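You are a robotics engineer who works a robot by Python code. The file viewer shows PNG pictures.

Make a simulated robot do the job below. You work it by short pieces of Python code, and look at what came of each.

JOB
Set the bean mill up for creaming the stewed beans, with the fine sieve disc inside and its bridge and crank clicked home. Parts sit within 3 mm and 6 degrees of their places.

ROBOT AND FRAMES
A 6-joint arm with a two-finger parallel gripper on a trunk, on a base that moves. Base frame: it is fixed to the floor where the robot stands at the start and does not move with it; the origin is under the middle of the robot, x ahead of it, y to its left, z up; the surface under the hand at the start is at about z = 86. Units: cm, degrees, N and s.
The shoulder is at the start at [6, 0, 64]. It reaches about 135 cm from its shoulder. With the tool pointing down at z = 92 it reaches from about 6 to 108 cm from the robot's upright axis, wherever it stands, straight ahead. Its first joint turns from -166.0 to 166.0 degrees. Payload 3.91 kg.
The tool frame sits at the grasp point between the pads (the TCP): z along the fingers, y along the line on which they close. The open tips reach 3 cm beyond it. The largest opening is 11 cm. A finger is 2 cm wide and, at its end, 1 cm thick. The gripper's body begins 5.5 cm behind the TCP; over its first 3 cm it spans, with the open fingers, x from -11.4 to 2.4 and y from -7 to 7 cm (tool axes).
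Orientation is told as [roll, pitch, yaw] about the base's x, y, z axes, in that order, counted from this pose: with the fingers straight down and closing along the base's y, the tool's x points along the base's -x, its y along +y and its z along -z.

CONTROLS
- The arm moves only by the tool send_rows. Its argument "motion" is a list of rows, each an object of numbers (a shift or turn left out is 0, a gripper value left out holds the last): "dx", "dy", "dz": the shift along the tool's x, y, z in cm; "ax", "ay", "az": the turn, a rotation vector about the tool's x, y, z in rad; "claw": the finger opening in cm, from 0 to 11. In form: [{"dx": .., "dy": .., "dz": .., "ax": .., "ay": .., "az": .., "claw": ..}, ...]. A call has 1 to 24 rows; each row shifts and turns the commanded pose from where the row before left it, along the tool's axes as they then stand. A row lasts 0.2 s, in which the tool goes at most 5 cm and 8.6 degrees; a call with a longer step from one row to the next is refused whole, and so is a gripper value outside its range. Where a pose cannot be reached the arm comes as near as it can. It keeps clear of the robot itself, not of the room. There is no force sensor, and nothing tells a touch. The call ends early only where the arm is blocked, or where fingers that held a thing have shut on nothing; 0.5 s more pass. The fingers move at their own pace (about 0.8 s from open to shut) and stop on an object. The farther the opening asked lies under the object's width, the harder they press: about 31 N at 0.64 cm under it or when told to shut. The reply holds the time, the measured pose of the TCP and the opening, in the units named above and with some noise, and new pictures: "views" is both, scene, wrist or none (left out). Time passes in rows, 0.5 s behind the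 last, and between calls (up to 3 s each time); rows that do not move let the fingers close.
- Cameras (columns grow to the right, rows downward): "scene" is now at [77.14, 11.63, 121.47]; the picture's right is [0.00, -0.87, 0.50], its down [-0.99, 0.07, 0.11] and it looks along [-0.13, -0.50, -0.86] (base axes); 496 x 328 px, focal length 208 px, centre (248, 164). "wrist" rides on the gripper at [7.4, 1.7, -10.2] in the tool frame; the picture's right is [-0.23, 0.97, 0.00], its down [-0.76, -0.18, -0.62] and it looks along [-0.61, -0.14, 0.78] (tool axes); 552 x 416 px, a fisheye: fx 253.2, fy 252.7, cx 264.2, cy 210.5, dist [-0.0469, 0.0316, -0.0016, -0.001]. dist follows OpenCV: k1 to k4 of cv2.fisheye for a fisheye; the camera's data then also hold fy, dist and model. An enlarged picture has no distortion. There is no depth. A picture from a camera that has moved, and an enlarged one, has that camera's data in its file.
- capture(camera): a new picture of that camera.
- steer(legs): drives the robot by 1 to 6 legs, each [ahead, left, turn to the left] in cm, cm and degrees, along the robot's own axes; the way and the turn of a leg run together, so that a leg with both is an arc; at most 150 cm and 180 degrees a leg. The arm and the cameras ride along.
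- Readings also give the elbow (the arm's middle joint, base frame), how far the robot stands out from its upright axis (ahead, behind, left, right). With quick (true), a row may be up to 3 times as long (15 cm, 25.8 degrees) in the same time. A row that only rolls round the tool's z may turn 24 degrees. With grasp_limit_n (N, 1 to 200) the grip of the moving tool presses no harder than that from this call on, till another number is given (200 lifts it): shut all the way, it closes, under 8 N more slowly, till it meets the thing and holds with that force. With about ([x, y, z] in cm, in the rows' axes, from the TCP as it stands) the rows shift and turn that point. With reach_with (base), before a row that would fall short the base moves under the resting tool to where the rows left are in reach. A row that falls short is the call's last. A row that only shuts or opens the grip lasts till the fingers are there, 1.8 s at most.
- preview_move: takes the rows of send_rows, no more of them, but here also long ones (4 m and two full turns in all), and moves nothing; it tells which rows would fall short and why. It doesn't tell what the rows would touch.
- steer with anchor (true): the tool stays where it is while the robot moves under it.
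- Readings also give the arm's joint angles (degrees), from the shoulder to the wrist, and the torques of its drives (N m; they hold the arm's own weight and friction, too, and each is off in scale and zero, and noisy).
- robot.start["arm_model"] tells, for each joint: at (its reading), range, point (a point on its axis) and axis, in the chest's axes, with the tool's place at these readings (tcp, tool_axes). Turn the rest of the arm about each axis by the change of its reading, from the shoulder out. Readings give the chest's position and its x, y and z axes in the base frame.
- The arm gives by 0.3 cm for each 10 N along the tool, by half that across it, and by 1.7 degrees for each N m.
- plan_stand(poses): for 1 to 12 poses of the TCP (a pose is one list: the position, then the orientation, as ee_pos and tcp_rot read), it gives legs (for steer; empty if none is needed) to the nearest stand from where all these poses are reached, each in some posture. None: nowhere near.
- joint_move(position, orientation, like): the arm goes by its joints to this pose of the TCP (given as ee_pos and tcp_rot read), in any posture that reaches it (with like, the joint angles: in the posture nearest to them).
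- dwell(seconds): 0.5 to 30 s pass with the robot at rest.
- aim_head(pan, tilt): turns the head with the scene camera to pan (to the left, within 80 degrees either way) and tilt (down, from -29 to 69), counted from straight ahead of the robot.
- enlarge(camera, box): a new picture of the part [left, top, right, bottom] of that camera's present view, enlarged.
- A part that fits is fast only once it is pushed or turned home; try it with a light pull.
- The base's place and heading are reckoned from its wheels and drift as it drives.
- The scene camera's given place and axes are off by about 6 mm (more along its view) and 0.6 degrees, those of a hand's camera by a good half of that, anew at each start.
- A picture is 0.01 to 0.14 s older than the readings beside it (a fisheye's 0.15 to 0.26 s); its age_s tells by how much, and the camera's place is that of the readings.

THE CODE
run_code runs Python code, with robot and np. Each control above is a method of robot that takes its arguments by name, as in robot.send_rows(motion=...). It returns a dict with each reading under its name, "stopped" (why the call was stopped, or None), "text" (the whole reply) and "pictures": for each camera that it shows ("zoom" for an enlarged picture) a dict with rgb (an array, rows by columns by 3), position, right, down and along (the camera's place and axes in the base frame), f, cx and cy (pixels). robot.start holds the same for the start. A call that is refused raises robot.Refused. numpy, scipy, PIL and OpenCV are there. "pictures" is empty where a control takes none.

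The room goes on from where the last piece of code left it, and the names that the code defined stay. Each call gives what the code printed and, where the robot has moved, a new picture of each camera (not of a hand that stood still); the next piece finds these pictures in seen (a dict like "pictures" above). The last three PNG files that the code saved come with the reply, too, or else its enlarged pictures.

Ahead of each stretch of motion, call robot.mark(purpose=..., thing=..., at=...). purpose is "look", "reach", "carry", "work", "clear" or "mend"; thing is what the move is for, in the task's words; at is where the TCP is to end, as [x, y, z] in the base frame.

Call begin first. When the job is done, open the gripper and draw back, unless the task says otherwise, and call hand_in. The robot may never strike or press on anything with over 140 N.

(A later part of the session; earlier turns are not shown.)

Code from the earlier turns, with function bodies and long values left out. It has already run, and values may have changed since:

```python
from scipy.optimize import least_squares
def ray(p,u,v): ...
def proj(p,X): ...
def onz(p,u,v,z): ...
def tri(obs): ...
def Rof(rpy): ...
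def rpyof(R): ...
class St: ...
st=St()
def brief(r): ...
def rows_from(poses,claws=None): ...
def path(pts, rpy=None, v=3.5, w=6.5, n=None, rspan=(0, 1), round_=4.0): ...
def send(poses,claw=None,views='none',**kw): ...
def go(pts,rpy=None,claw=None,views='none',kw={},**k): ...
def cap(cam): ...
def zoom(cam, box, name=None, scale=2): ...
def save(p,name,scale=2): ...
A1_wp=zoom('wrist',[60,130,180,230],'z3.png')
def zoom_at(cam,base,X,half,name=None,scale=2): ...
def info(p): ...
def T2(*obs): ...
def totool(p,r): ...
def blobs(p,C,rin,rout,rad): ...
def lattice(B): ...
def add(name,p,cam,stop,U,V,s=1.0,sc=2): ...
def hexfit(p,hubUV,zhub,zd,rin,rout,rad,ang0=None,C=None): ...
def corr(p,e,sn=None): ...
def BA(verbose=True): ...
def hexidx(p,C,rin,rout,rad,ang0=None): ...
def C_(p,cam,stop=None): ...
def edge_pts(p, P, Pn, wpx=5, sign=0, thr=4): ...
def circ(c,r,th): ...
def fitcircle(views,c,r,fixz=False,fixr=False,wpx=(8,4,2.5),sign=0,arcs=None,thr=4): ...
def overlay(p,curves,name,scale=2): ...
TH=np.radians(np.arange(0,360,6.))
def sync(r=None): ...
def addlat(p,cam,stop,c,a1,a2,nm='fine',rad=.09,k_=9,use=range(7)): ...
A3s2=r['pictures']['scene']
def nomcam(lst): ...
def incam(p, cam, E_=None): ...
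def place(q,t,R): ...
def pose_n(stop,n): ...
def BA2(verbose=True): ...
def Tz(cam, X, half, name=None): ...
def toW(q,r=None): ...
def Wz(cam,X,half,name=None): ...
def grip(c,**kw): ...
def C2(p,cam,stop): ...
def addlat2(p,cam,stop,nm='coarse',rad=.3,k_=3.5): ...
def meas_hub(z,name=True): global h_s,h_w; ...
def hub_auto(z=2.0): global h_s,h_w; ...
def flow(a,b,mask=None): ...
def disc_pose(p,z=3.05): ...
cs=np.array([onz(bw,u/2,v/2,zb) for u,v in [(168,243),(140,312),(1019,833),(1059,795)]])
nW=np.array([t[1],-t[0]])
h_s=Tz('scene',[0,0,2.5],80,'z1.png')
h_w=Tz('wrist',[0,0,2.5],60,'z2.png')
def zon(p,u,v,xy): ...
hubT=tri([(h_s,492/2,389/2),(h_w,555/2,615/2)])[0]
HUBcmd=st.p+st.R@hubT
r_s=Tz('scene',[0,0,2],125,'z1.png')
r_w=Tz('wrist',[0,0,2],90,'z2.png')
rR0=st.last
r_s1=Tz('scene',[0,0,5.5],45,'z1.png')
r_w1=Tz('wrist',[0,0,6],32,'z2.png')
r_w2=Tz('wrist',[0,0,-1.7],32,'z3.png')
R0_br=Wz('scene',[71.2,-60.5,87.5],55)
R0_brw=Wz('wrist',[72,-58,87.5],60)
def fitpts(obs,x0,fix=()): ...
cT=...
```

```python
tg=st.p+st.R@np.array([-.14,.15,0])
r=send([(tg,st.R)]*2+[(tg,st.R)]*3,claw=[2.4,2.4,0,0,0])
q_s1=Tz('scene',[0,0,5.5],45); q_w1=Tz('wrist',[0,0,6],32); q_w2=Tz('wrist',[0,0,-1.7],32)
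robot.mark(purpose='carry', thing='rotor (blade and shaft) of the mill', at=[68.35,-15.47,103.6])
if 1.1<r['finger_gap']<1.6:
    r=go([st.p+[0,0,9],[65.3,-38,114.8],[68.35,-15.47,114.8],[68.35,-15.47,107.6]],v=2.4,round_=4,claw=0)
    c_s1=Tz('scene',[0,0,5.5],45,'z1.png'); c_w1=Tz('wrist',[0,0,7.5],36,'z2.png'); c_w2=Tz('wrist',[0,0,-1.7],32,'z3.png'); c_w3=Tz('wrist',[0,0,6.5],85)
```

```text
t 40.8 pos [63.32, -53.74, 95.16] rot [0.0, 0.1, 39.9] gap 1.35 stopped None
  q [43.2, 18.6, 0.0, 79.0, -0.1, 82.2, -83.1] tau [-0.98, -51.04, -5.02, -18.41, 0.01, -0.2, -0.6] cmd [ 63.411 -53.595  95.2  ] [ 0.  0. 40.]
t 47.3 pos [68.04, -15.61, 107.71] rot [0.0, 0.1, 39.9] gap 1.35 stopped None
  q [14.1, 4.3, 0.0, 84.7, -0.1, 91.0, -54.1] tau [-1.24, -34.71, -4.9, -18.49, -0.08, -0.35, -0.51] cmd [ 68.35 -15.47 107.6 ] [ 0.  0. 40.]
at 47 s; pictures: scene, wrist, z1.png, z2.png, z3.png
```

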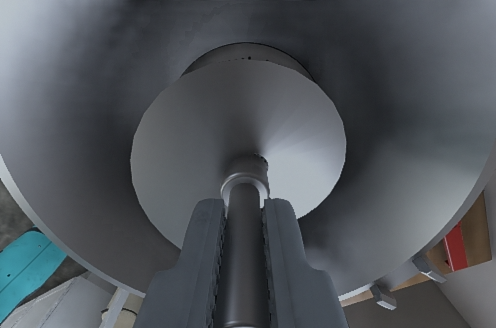

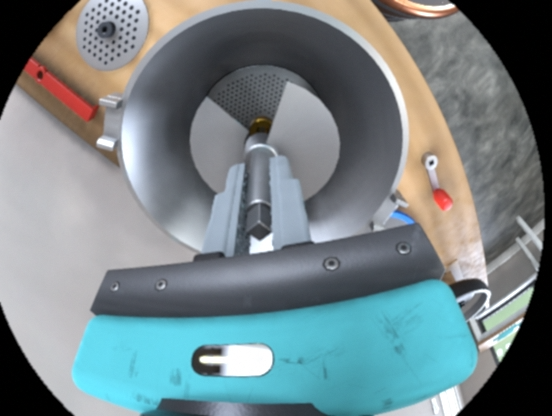

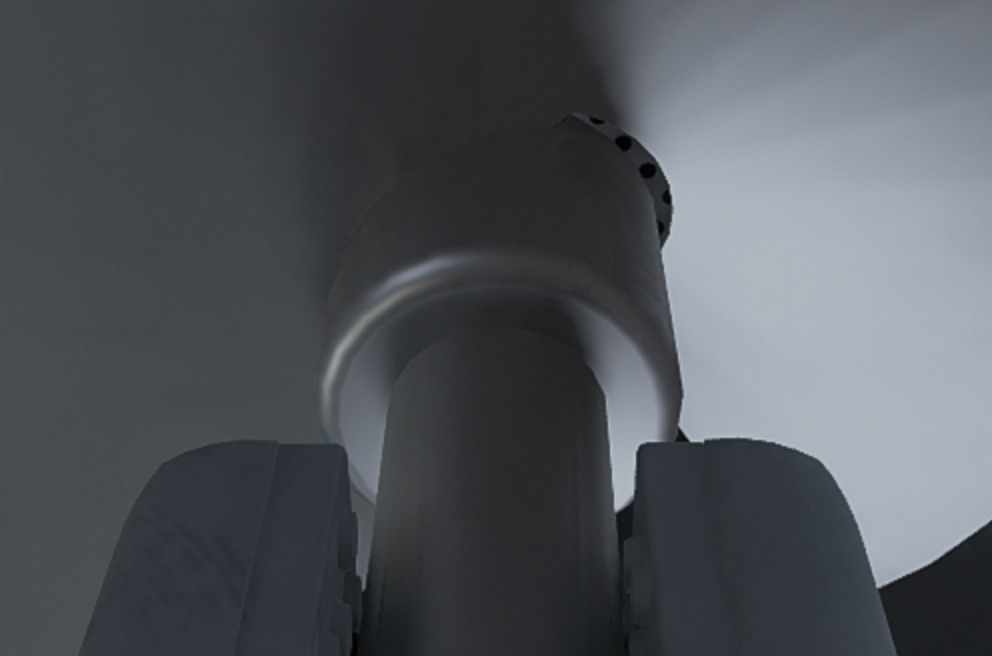

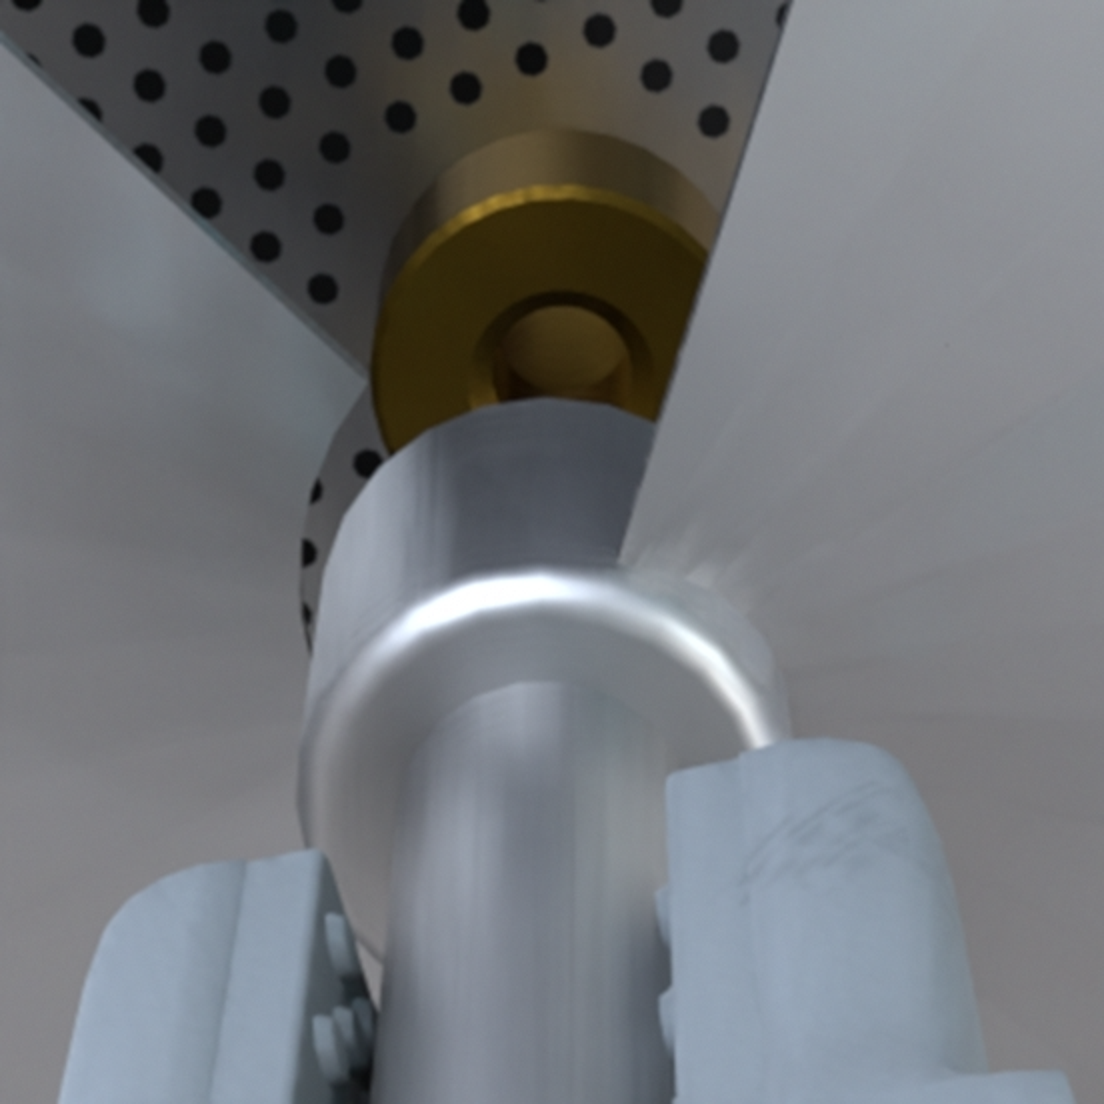

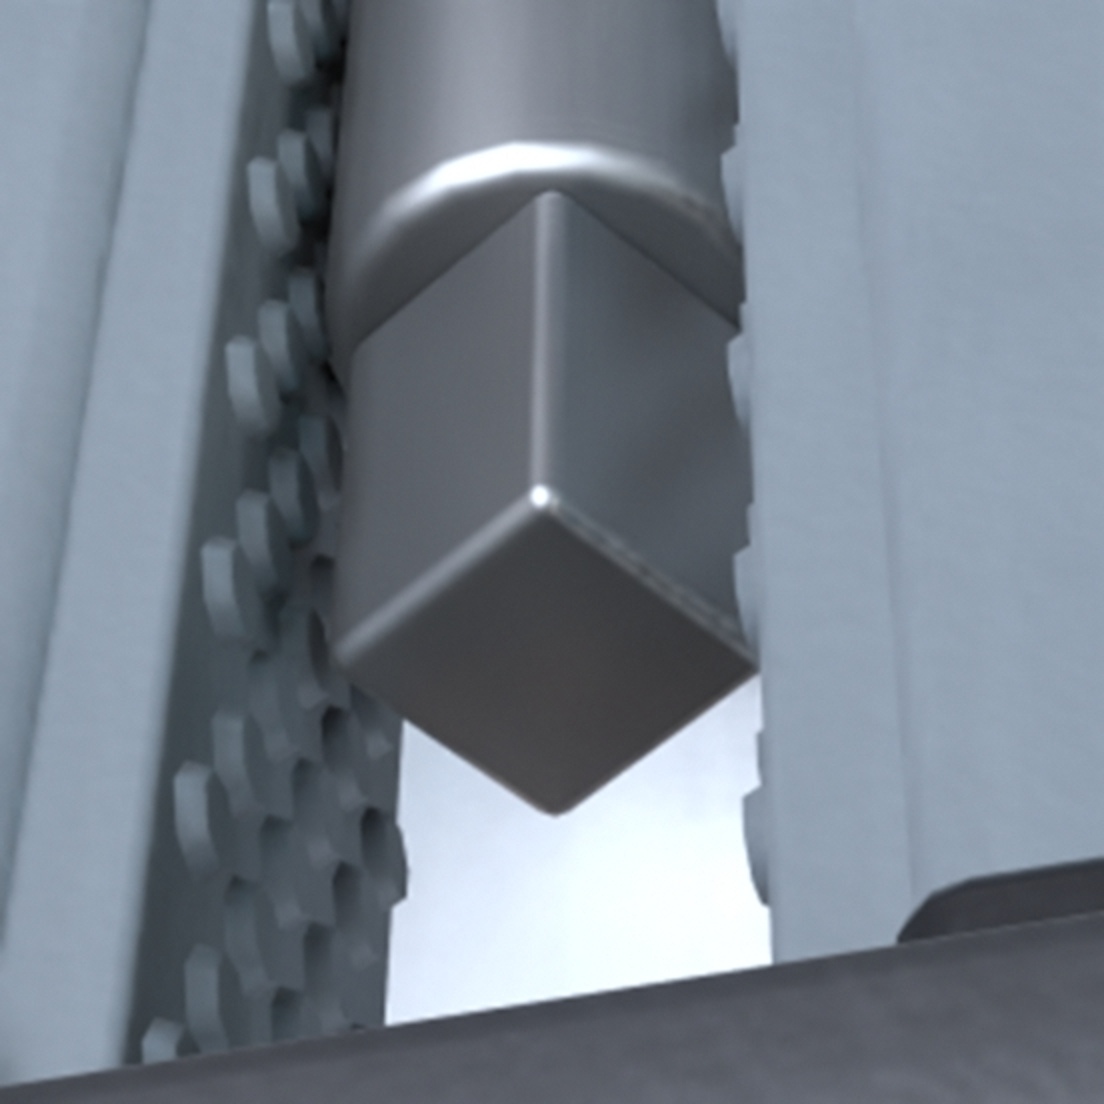

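```python
rB2=st.last
cT=fitpts([(c_w1,[(545,681),(470,699),(420,745),(615,697)]),(c_s1,[(500,326),(425,348),(394,384),(565,343),(605,396)])],[0,0,4.6,.707],fix=(3,))
cB=fitpts([(c_w1,[(547,398),(487,406),(428,431),(380,468),(342,520),(610,405),(655,421)])],[cT[0],cT[1],cT[2]+2.326,1.177],fix=(2,3))
top=onz(c_w2,548/2,668/2,cT[2]-6.89); print('top',top)
b_f=incam(cap('wrist'),'w'); b_s=incam(cap('scene'),'t'); b_w=Tz('wrist',[0,0,6],150)
rimT=fitcircle([b_f,b_s,b_w],[0,0,4.45],10.216,wpx=(5,3,2),arcs=[np.arange(-120,121,3),np.r_[np.arange(25,110,3),np.arange(-110,-24,3)],np.arange(-120,121,3)])
hz=rimT[2]+6.5
hb=fitcircle([c_w1],[0,0,hz+1.165],1.19,wpx=(14,6,3),fixz=True,fixr=True,arcs=[np.arange(-50,65,3)],thr=1)
ht=fitpts([(c_w1,[(562,291),(500,315),(472,360),(620,310),(650,355)])],[0,0,hz,.58],fix=(2,))
overlay(c_w1,[circ(hb[:3],hb[3],TH),circ(ht[:3],ht[3],TH),circ(ht[:3],1.13,TH),circ(cB[:3],cB[3],TH)],'z1.png')
overlay(b_s,[circ(rimT[:3],rimT[3],TH)],'z2.png')
B2_Rw=Wz('wrist',[69.3,-26.5,103.6],36); B2_Lw=Wz('wrist',[67.1,-4.5,103.6],30); B2_Rs=Wz('scene',[69.3,-26.5,103.6],36,'z3.png'); B2_crank=Wz('wrist',[63.5,14.5,88],36)
```

```text
fit [ 0.084 -0.     4.605  0.707] rms 0.004
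fit [ 0.073 -0.014  6.931  1.177] rms 0.007
top [ 0.085 -0.008 -2.285]
circle [-0.191 -0.064  4.502 10.219] n [80, 40, 80] mad 0.0093
circle [ 0.124  0.095 12.167  1.19 ] n [19] mad 0.0167
fit [-0.211 -0.032 11.002  0.576] rms 0.003
at 47 s; pictures: z1.png, z2.png, z3.png
```

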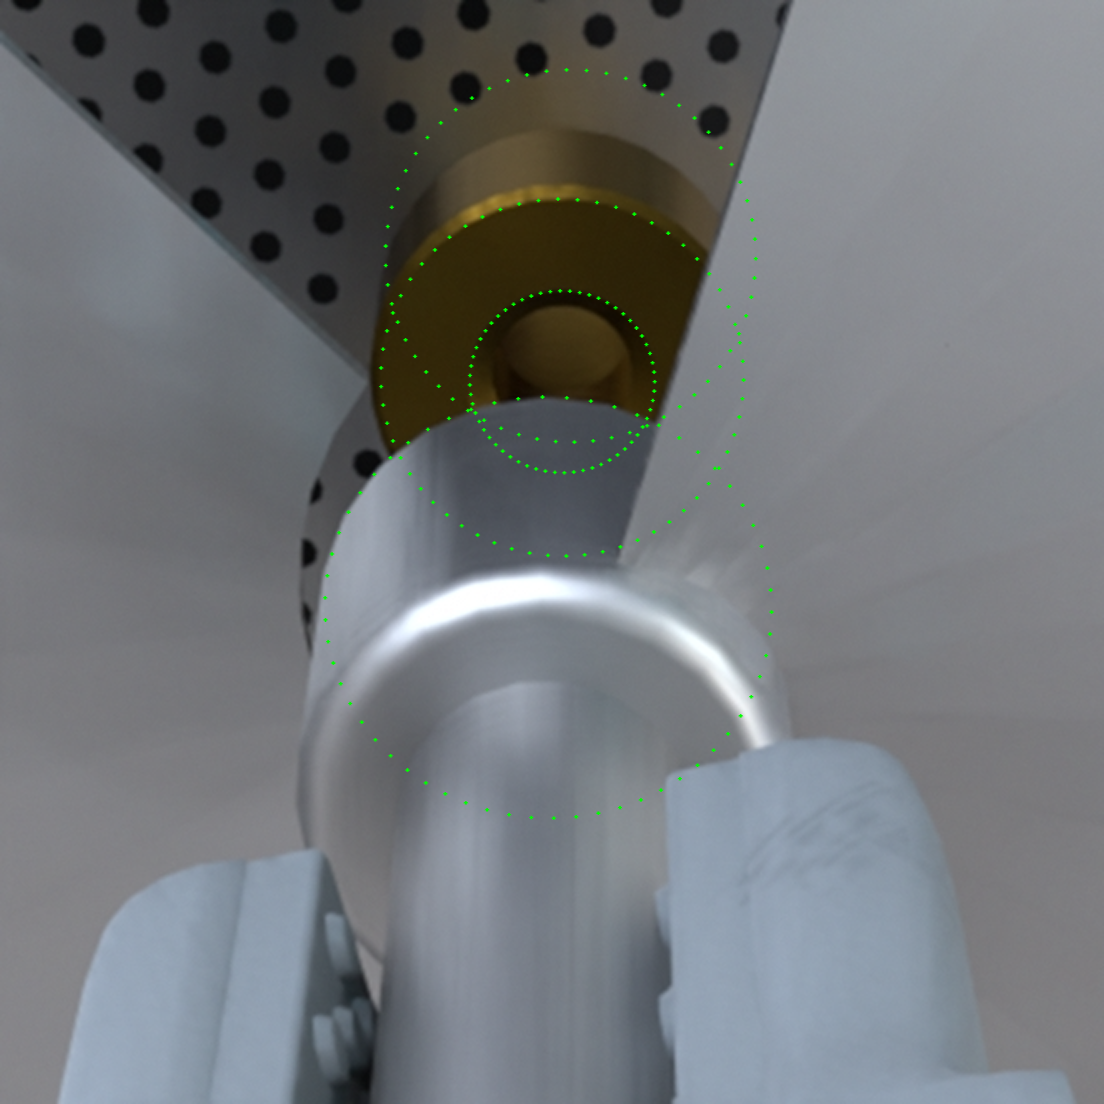

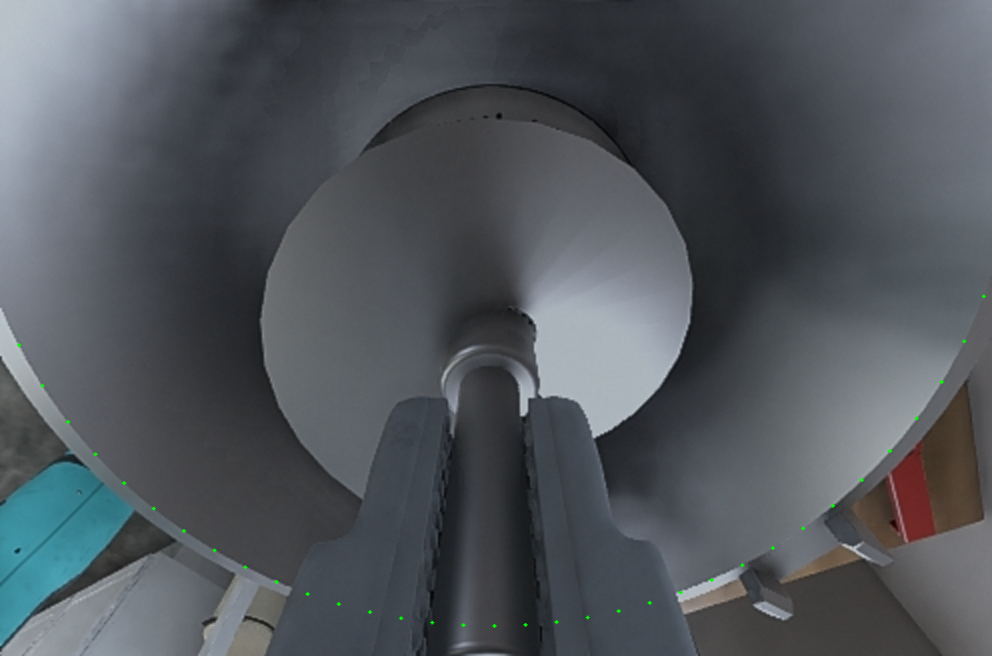

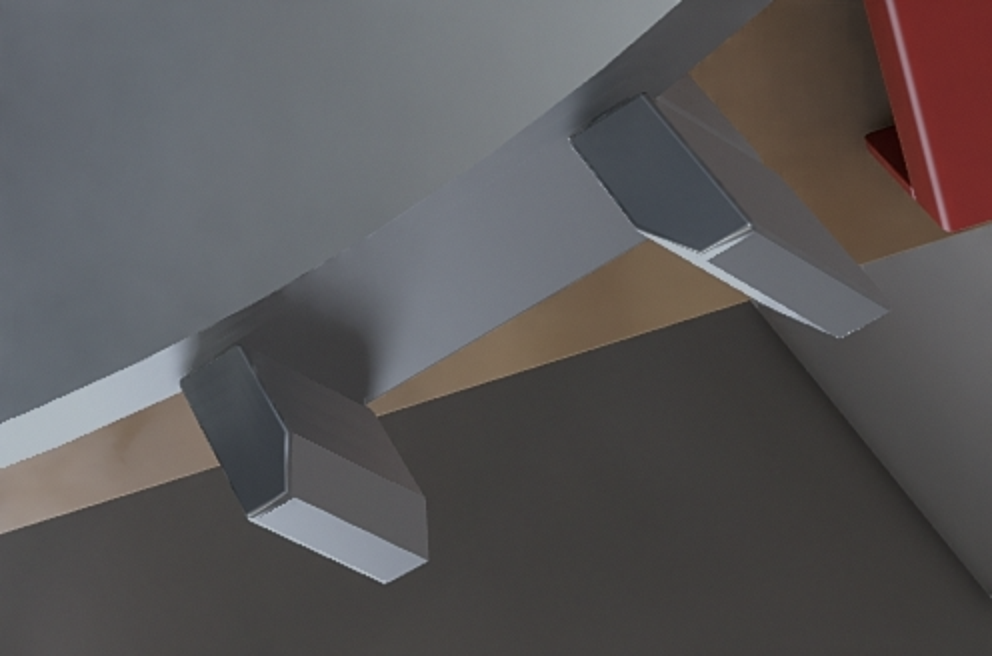

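```python
def rim_tool(z,xy=(0,0)):
    b_f=incam(cap('wrist'),'w'); b_s=incam(cap('scene'),'t')
    return fitcircle([b_f,b_s],[xy[0],xy[1],z],10.219,wpx=(6,3,2),fixr=True,arcs=[np.arange(-120,121,2),np.r_[np.arange(25,110,2),np.arange(-110,-24,2)]])
rim_tool(4.5,(-.19,-.06))
d=st.R@np.array([-.285,-.025,0])
r=go([st.p+d+[0,0,-1.2],st.p+d+[0,0,-2.6]],n=5,round_=0.5)
x=rim_tool(1.9,(.09,-.04))
err=np.array([x[0]-0.02-0.075,x[1]+0.03+0.01,0]); dz=x[2]+6.5-6.93; print(err,dz)
if np.linalg.norm(err)<0.3:
    d=st.R@err*0.8
    r=go([st.p+d+[0,0,-.25],st.p+d+[0,0,-dz-0.12]],n=7,round_=0.1)
    x=rim_tool(0.45,(.09,-.04))
    d_s1=Tz('scene',[0,0,5.5],45,'z1.png'); d_w1=Tz('wrist',[0,0,7.5],36,'z2.png'); d_w2=Tz('wrist',[0,0,-1.7],32,'z3.png')
```

```text
circle [-0.198 -0.067  4.503 10.219] n [117, 62] mad 0.0084
t 48.6 pos [68.35, -15.38, 104.96] rot [0.0, 0.1, 39.9] gap 1.35 stopped None
  q [13.8, 4.2, 0.0, 87.5, -0.1, 88.2, -53.8] tau [-0.43, -34.91, -4.84, -18.72, -0.08, -0.37, -0.57] cmd [ 68.584 -15.306 105.   ] [ 0.  0. 40.]
circle [ 0.152 -0.115  1.831 10.219] n [103, 17] mad 0.0193
[ 0.057 -0.075  0.   ] 1.4008714722256208
t 50.4 pos [68.53, -15.29, 103.32] rot [-0.1, 0.1, 39.9] gap 1.35 stopped None
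  q [13.8, 4.2, 0.0, 89.1, -0.1, 86.5, -53.7] tau [-0.93, -35.51, -4.66, -18.78, 0.02, -0.19, -0.59] cmd [ 68.588 -15.381 103.479] [ 0.  0. 40.]
circle [ 0.204 -0.026  0.34  10.219] n [93, 0] mad 0.0086
at 50 s; pictures: scene, wrist, z1.png, z2.png, z3.png
```

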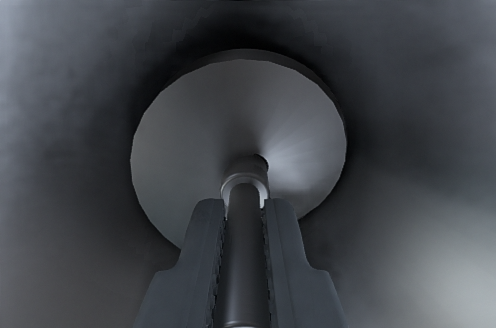

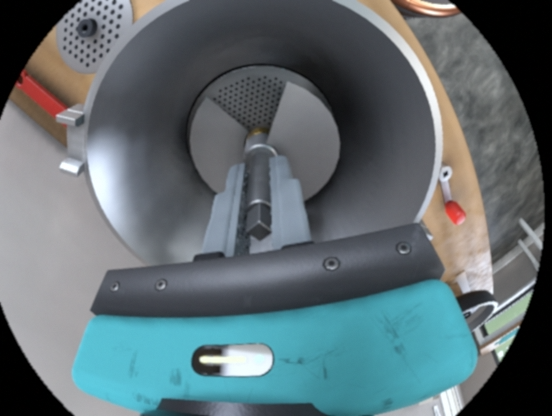

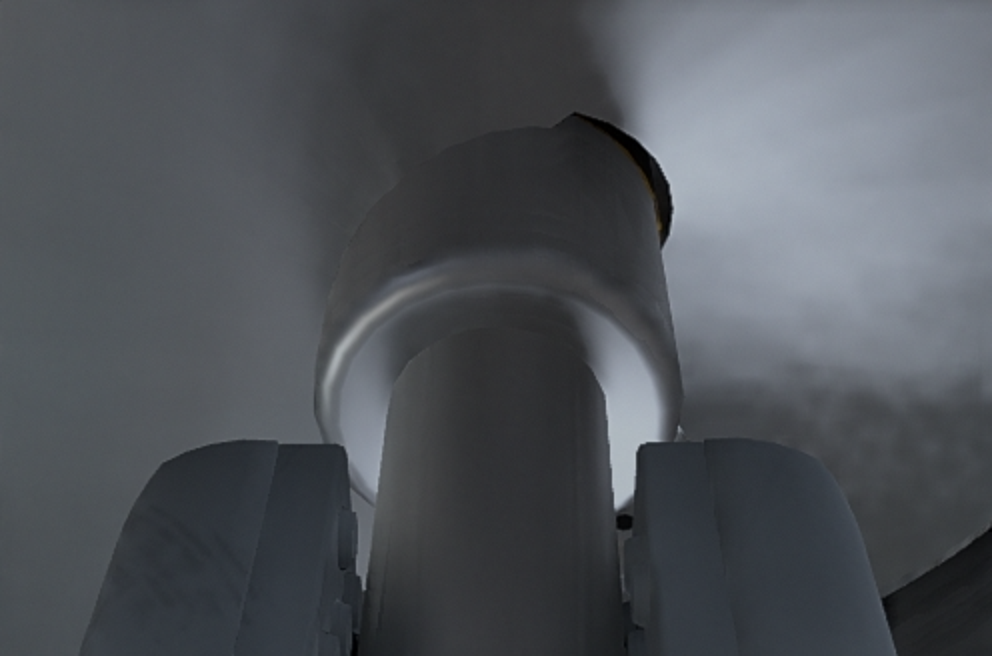

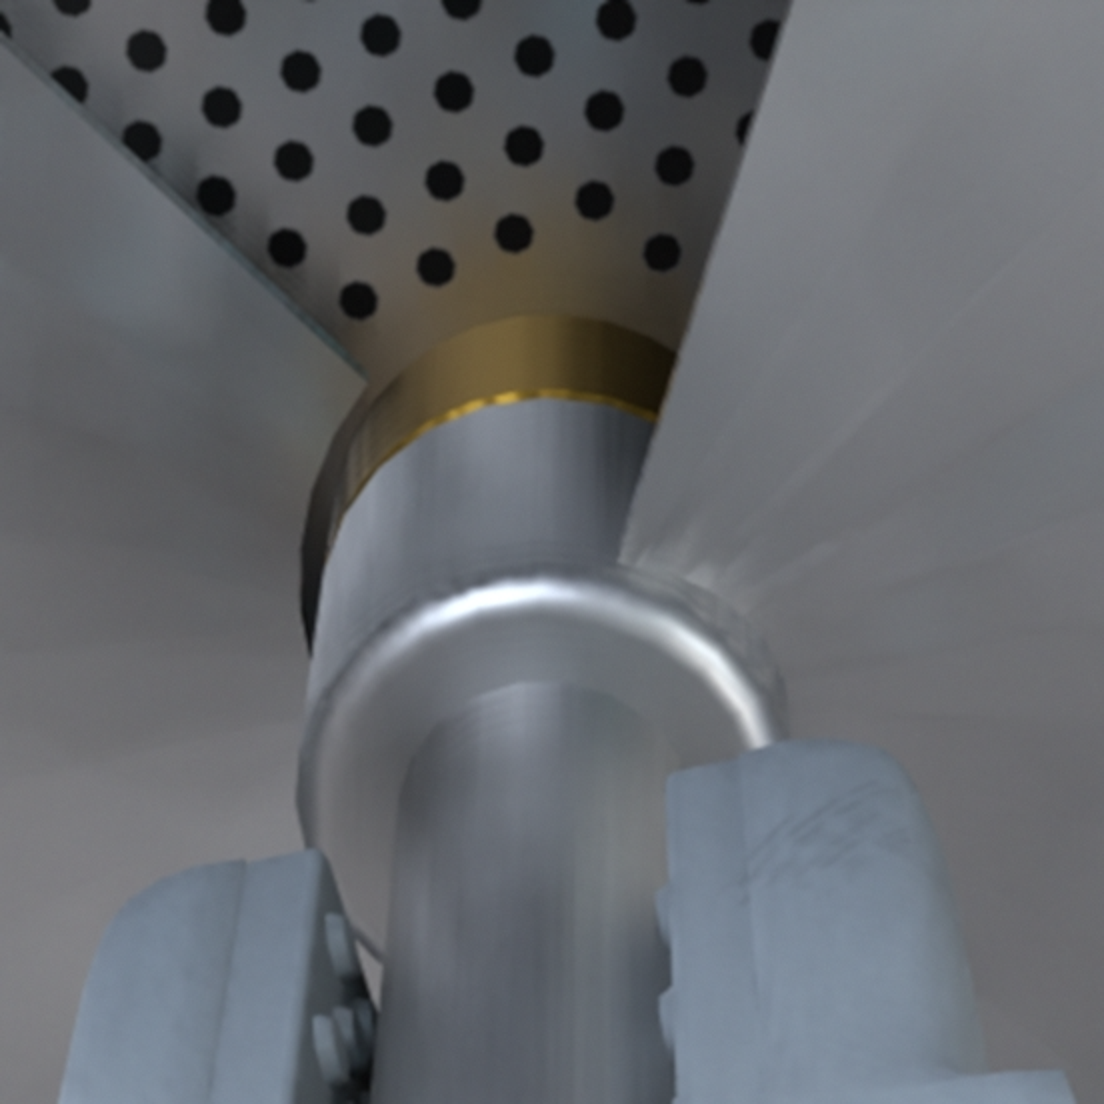

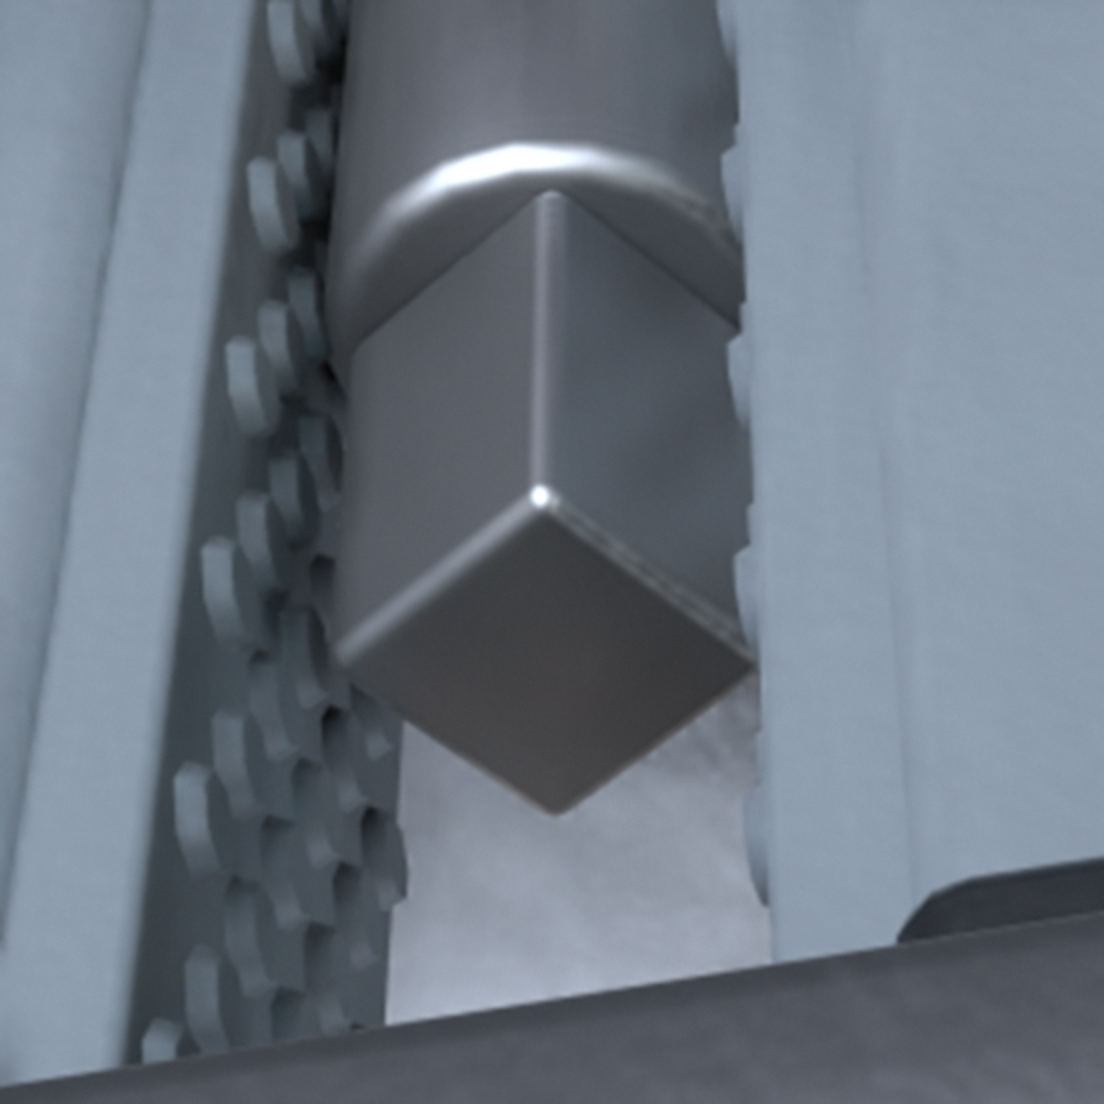

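```python
print(fitpts([(d_w1,[(547,312),(470,326),(410,362),(620,326),(676,353)])],[.08,0,8,1.19],fix=(0,)))
d=st.R@np.array([0.06,0,0])
r=go(st.p+d+[0,0,-0.35],n=3)
x=rim_tool(0.3,(.15,-.04)); e_w1=Tz('wrist',[0,0,7.5],36,'z1.png')
robot.mark(purpose='clear', thing='rotor (blade and shaft) of the mill', at=[68.5,-15.4,112])
r=send([(st.p+[0,0,.15],st.R)]*2,claw=4.0)
x=rim_tool(0.3,(.15,-.04))
f_w1=Tz('wrist',[0,0,7.5],36,'z2.png'); f_w2=Tz('wrist',[0,0,-1.7],32,'z3.png')
```

```text
fit [ 0.08  -0.02   8.138  1.173] rms 0.004
[ 0.08  -0.02   8.138  1.173]
t 51.2 pos [68.44, -15.42, 103.4] rot [-0.1, -0.1, 40.0] gap 1.35 stopped None
  q [14.0, 4.2, 0.0, 89.1, 0.0, 86.4, -53.9] tau [0.8, -29.95, -4.69, -13.63, -0.28, 0.03, -0.62] cmd [ 68.542 -15.42  103.129] [ 0.  0. 40.]
circle [ 0.147 -0.025  0.302 10.219] n [95, 0] mad 0.0078
t 51.8 pos [68.27, -15.5, 103.24] rot [0.0, 0.0, 39.8] gap 4.06 stopped None
  q [14.0, 4.1, 0.0, 89.4, 0.1, 86.2, -54.0] tau [-1.43, -34.99, -5.14, -19.22, -0.12, -0.19, -0.51] cmd [ 68.542 -15.42  103.279] [ 0.  0. 40.]
circle [ 0.09   0.017 -0.037 10.219] n [99, 0] mad 0.0137
at 52 s; pictures: scene, wrist, z1.png, z2.png, z3.png
```

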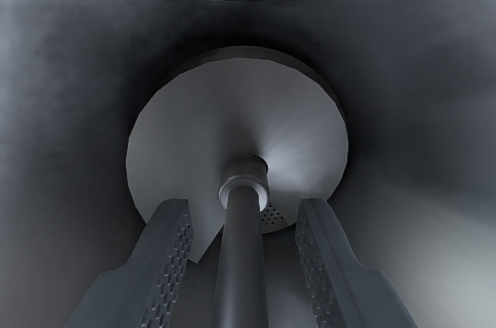

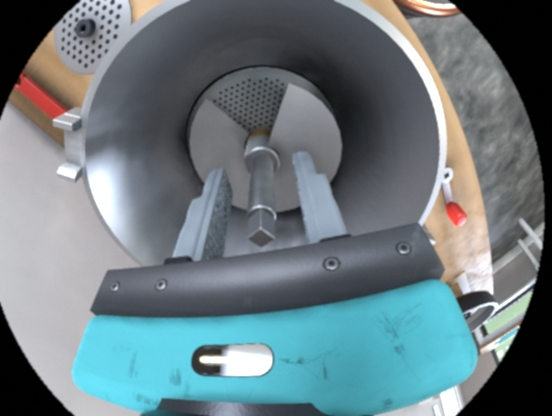

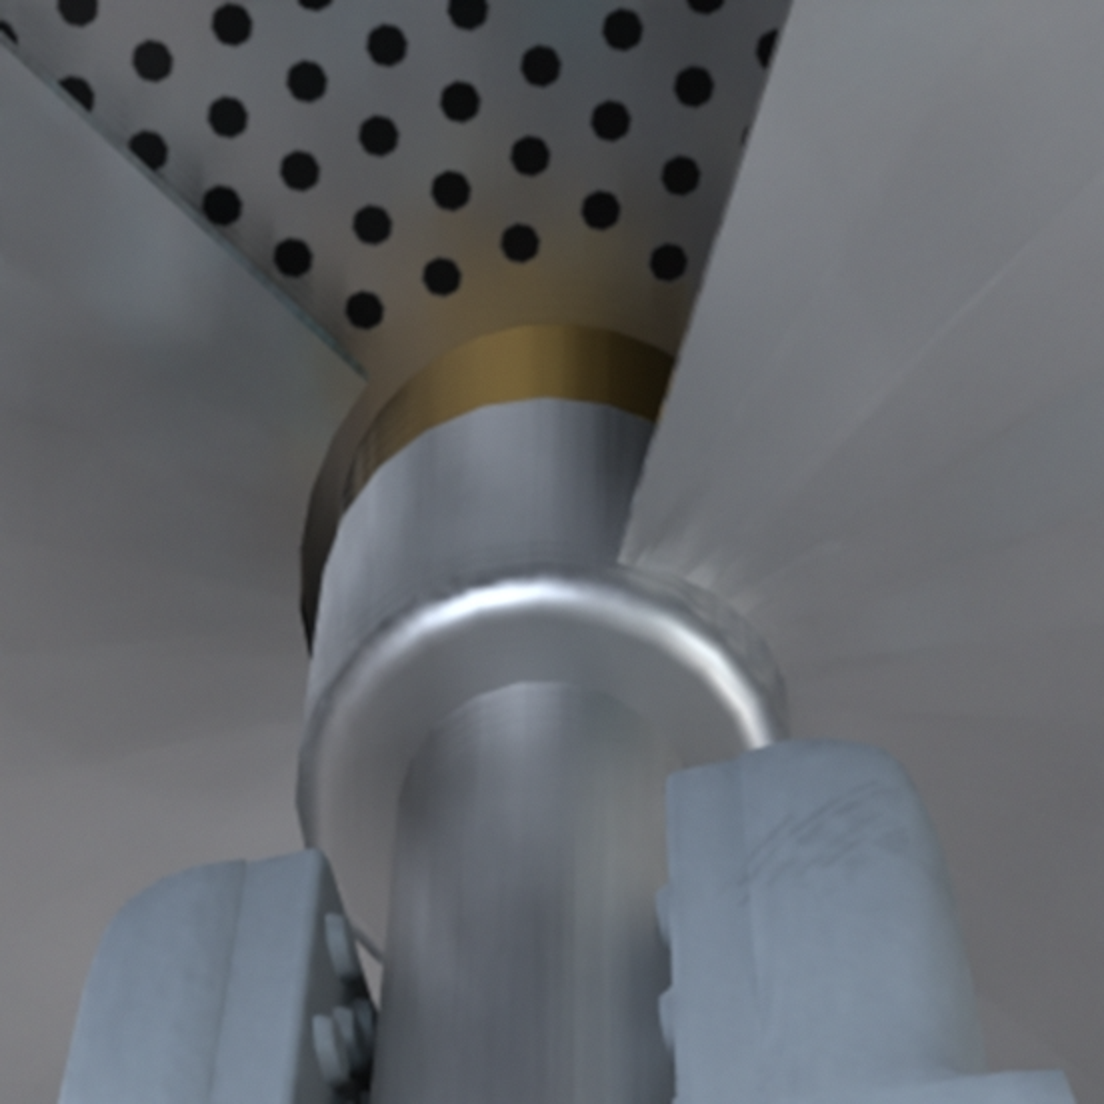

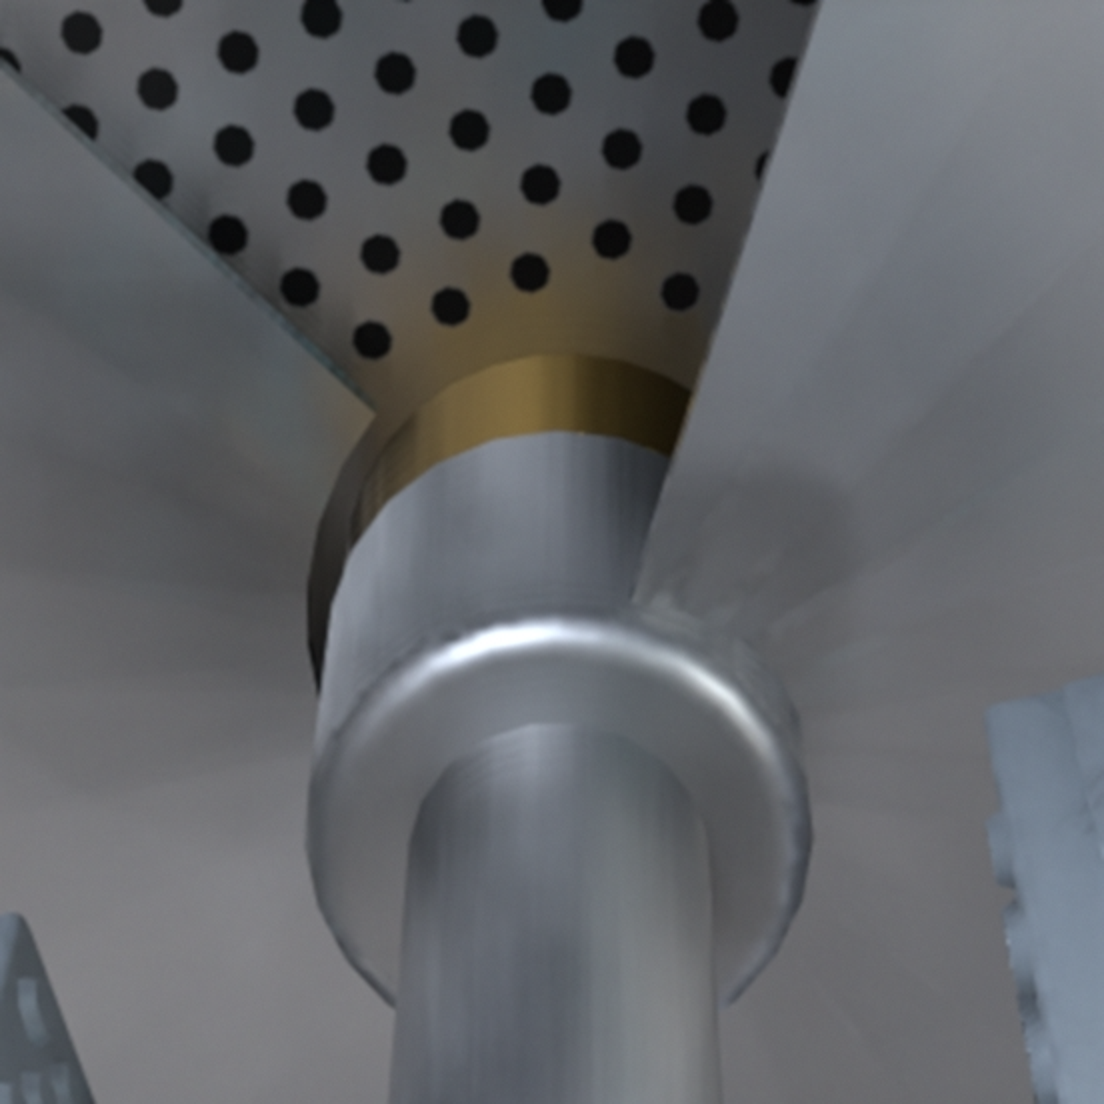

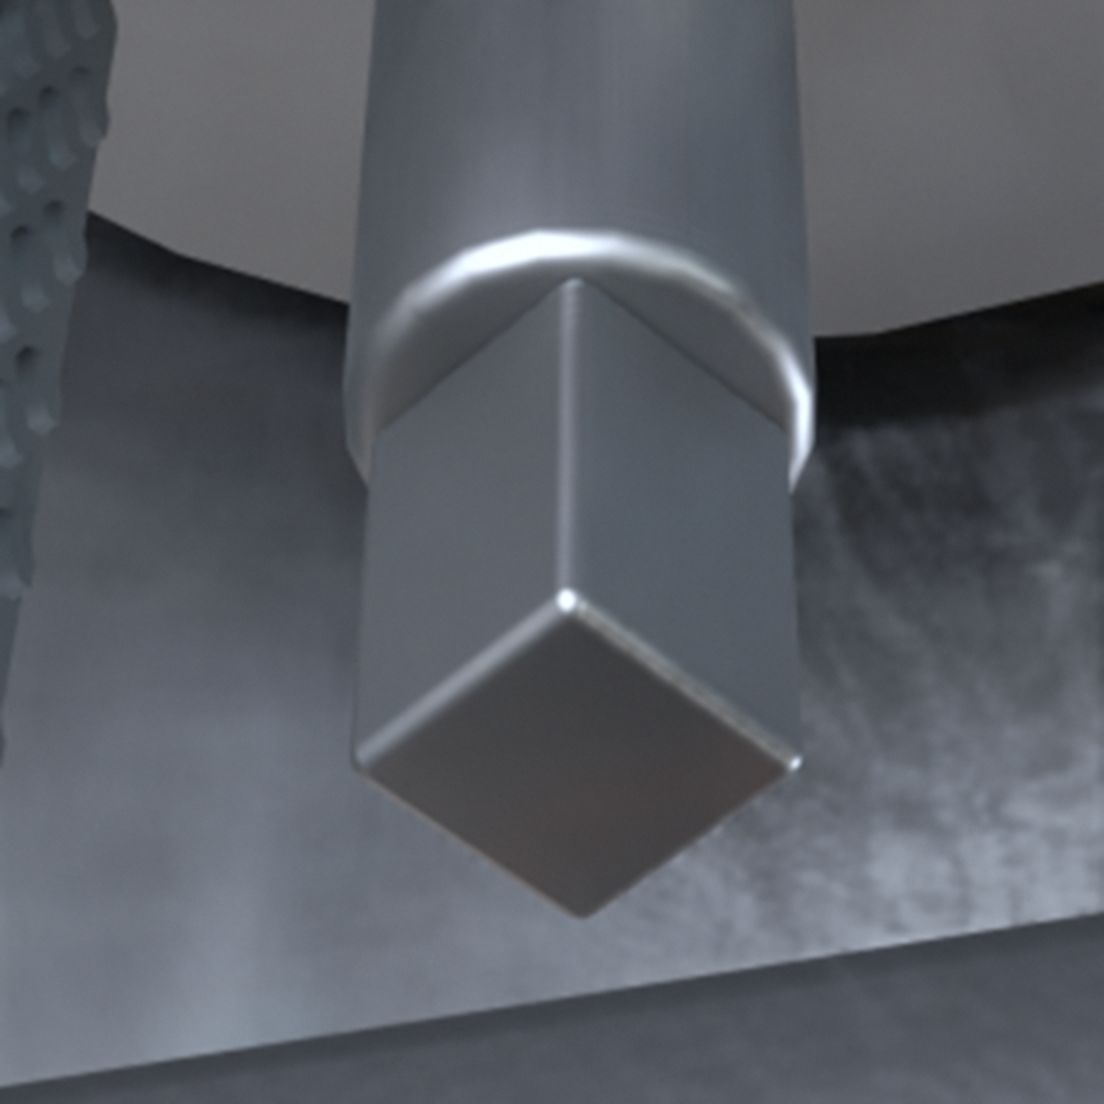

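```python
L=[(toW(B2_Rs,rB2),752/2,302/2),(toW(B2_Rs,rB2),990/2,597/2),(toW(r_s,rR0),848/2,345/2),(toW(r_s,rR0),990/2,523/2),(C2(A1_wp,'w','A1'),32,136),(C2(A1_wp,'w','A1'),0,147.5),(C2(A3s2,'t','A4'),396,192),(C2(A3s2,'t','A4'),495,289)]
A=[];b=[]
for p,u,v in L:
    o,d=ray(p,u,v); n=np.array([-d[1],d[0]]); n/=np.linalg.norm(n); A.append(n); b.append(n@o[:2]); print(o[:2],np.degrees(np.arctan2(d[1],d[0])))
cor=np.linalg.lstsq(np.array(A),np.array(b),rcond=None)[0]; print('corner',cor,np.array(A)@cor-b,nW@cor)
save(R0_br,'z1.png'); save(R0_brw,'z2.png')
BC=cs.mean(0); G=BC[:2]-1.4*nW; print(G)
poses=path([[68.5,-15.4,113],[G[0]-1,G[1],104],[G[0],G[1],97]],rpy=[0,0,72],v=3.6,round_=4,rspan=(.15,.8))
print(len(poses), robot.preview_move(motion=rows_from(poses))['text'])
```

```text
[ 72.587 -12.012] -97.6585786397553
[ 72.587 -12.012] -97.67391888204591
[ 67.763 -50.598] -97.56820454873966
[ 67.763 -50.598] -97.73513808439357
[ 49.338 -11.029] -86.21362117364727
[ 49.338 -11.029] -86.25858338272093
[ 57.638 -34.271] -89.89550949695938
[ 57.638 -34.271] -90.42135056421854
corner [  57.182 -128.119] [ 0.206  0.237 -0.279 -0.051  0.095  0.187 -0.627  0.234] 93.07523795881289
[ 73.25  -49.887]
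16 every row is in reach
at 52 s; pictures: scene, wrist, z1.png, z2.png
```

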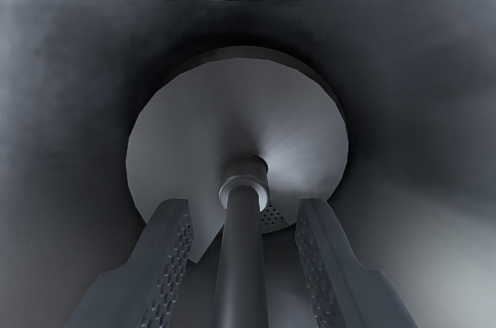

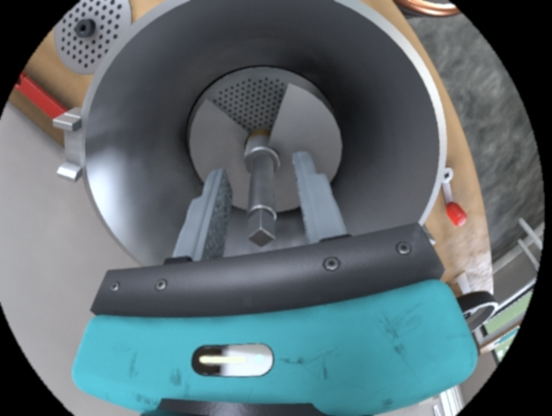

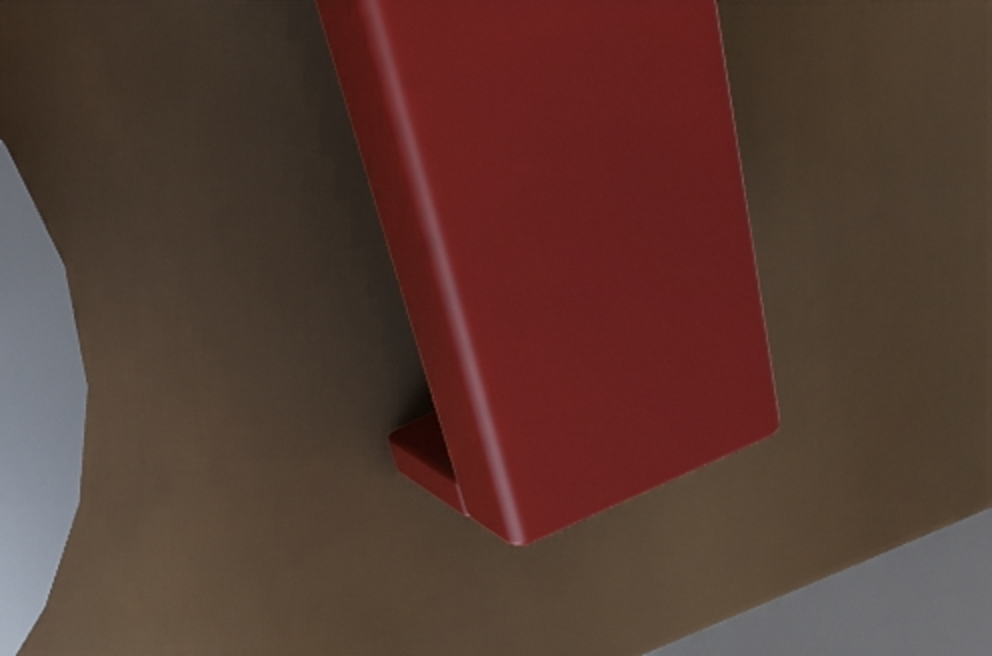

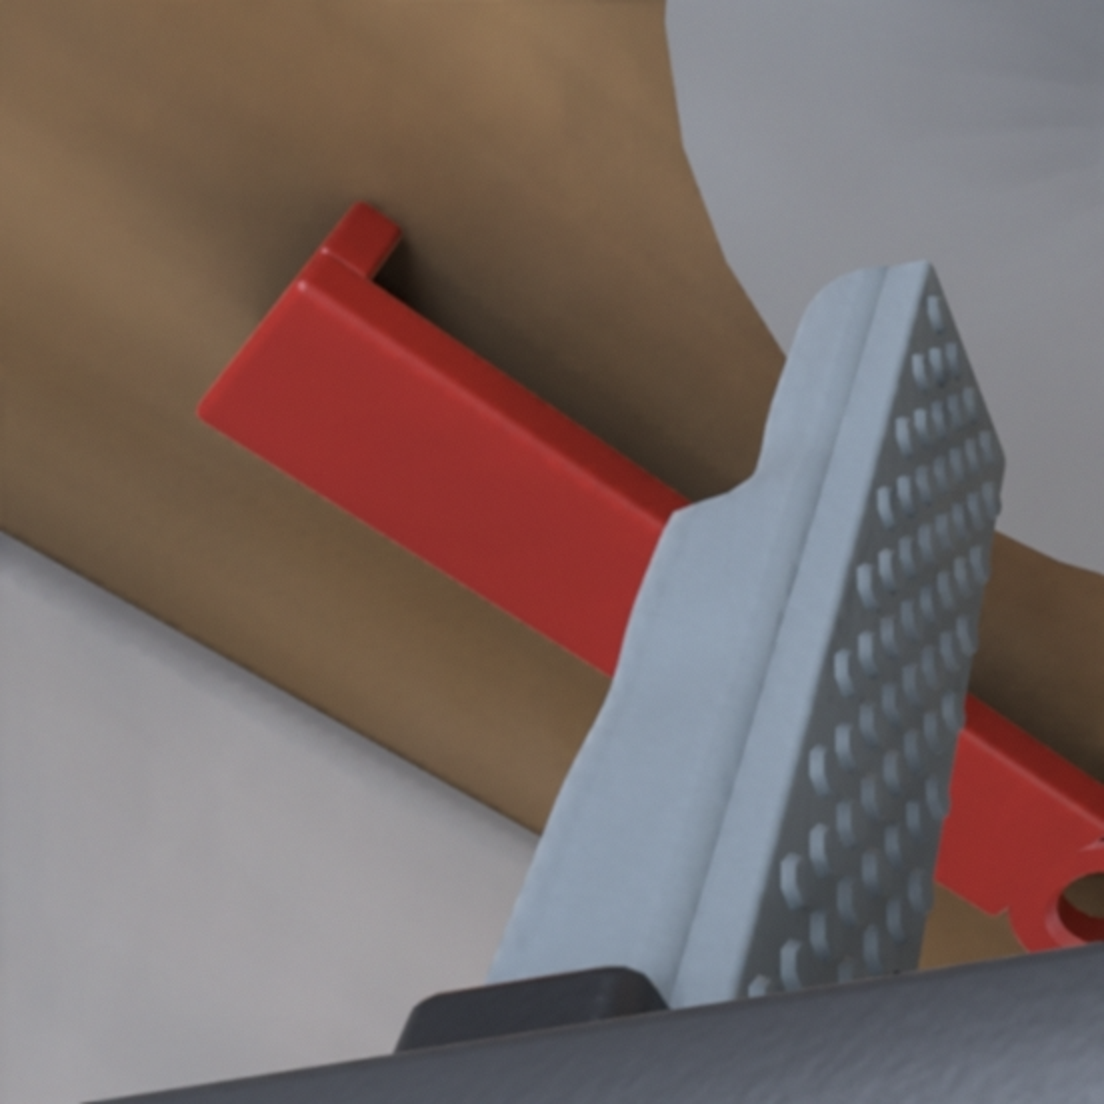

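```python
G=BC[:2]-1.15*nW+np.array([0.05,0.2])
robot.mark(purpose='reach', thing='bridge', at=[G[0],G[1],89.5])
poses=path([[68.54,-15.42,114],[G[0]-1,G[1]+0.3,105],[G[0],G[1],92]],rpy=[0,0,72.2],v=3.5,round_=4,rspan=(.15,.65))
r=send(poses,claw=6.0)
rBr0=r
k_s=Tz('scene',[0,-1.2,4.2],70,'z1.png'); k_w=Tz('wrist',[0,-1.2,4.2],50,'z2.png')
```

```text
t 56.0 pos [73.66, -50.09, 91.96] rot [-0.1, 0.0, 72.3] gap 6.05 stopped None
  q [36.5, 24.4, 0.0, 73.7, 0.0, 81.5, -108.8] tau [-0.08, -55.72, -5.3, -18.11, 0.06, -0.21, -0.63] cmd [ 73.539 -49.763  92.   ] [ 0.   0.  72.2]
at 56 s; pictures: scene, wrist, z1.png, z2.png
```

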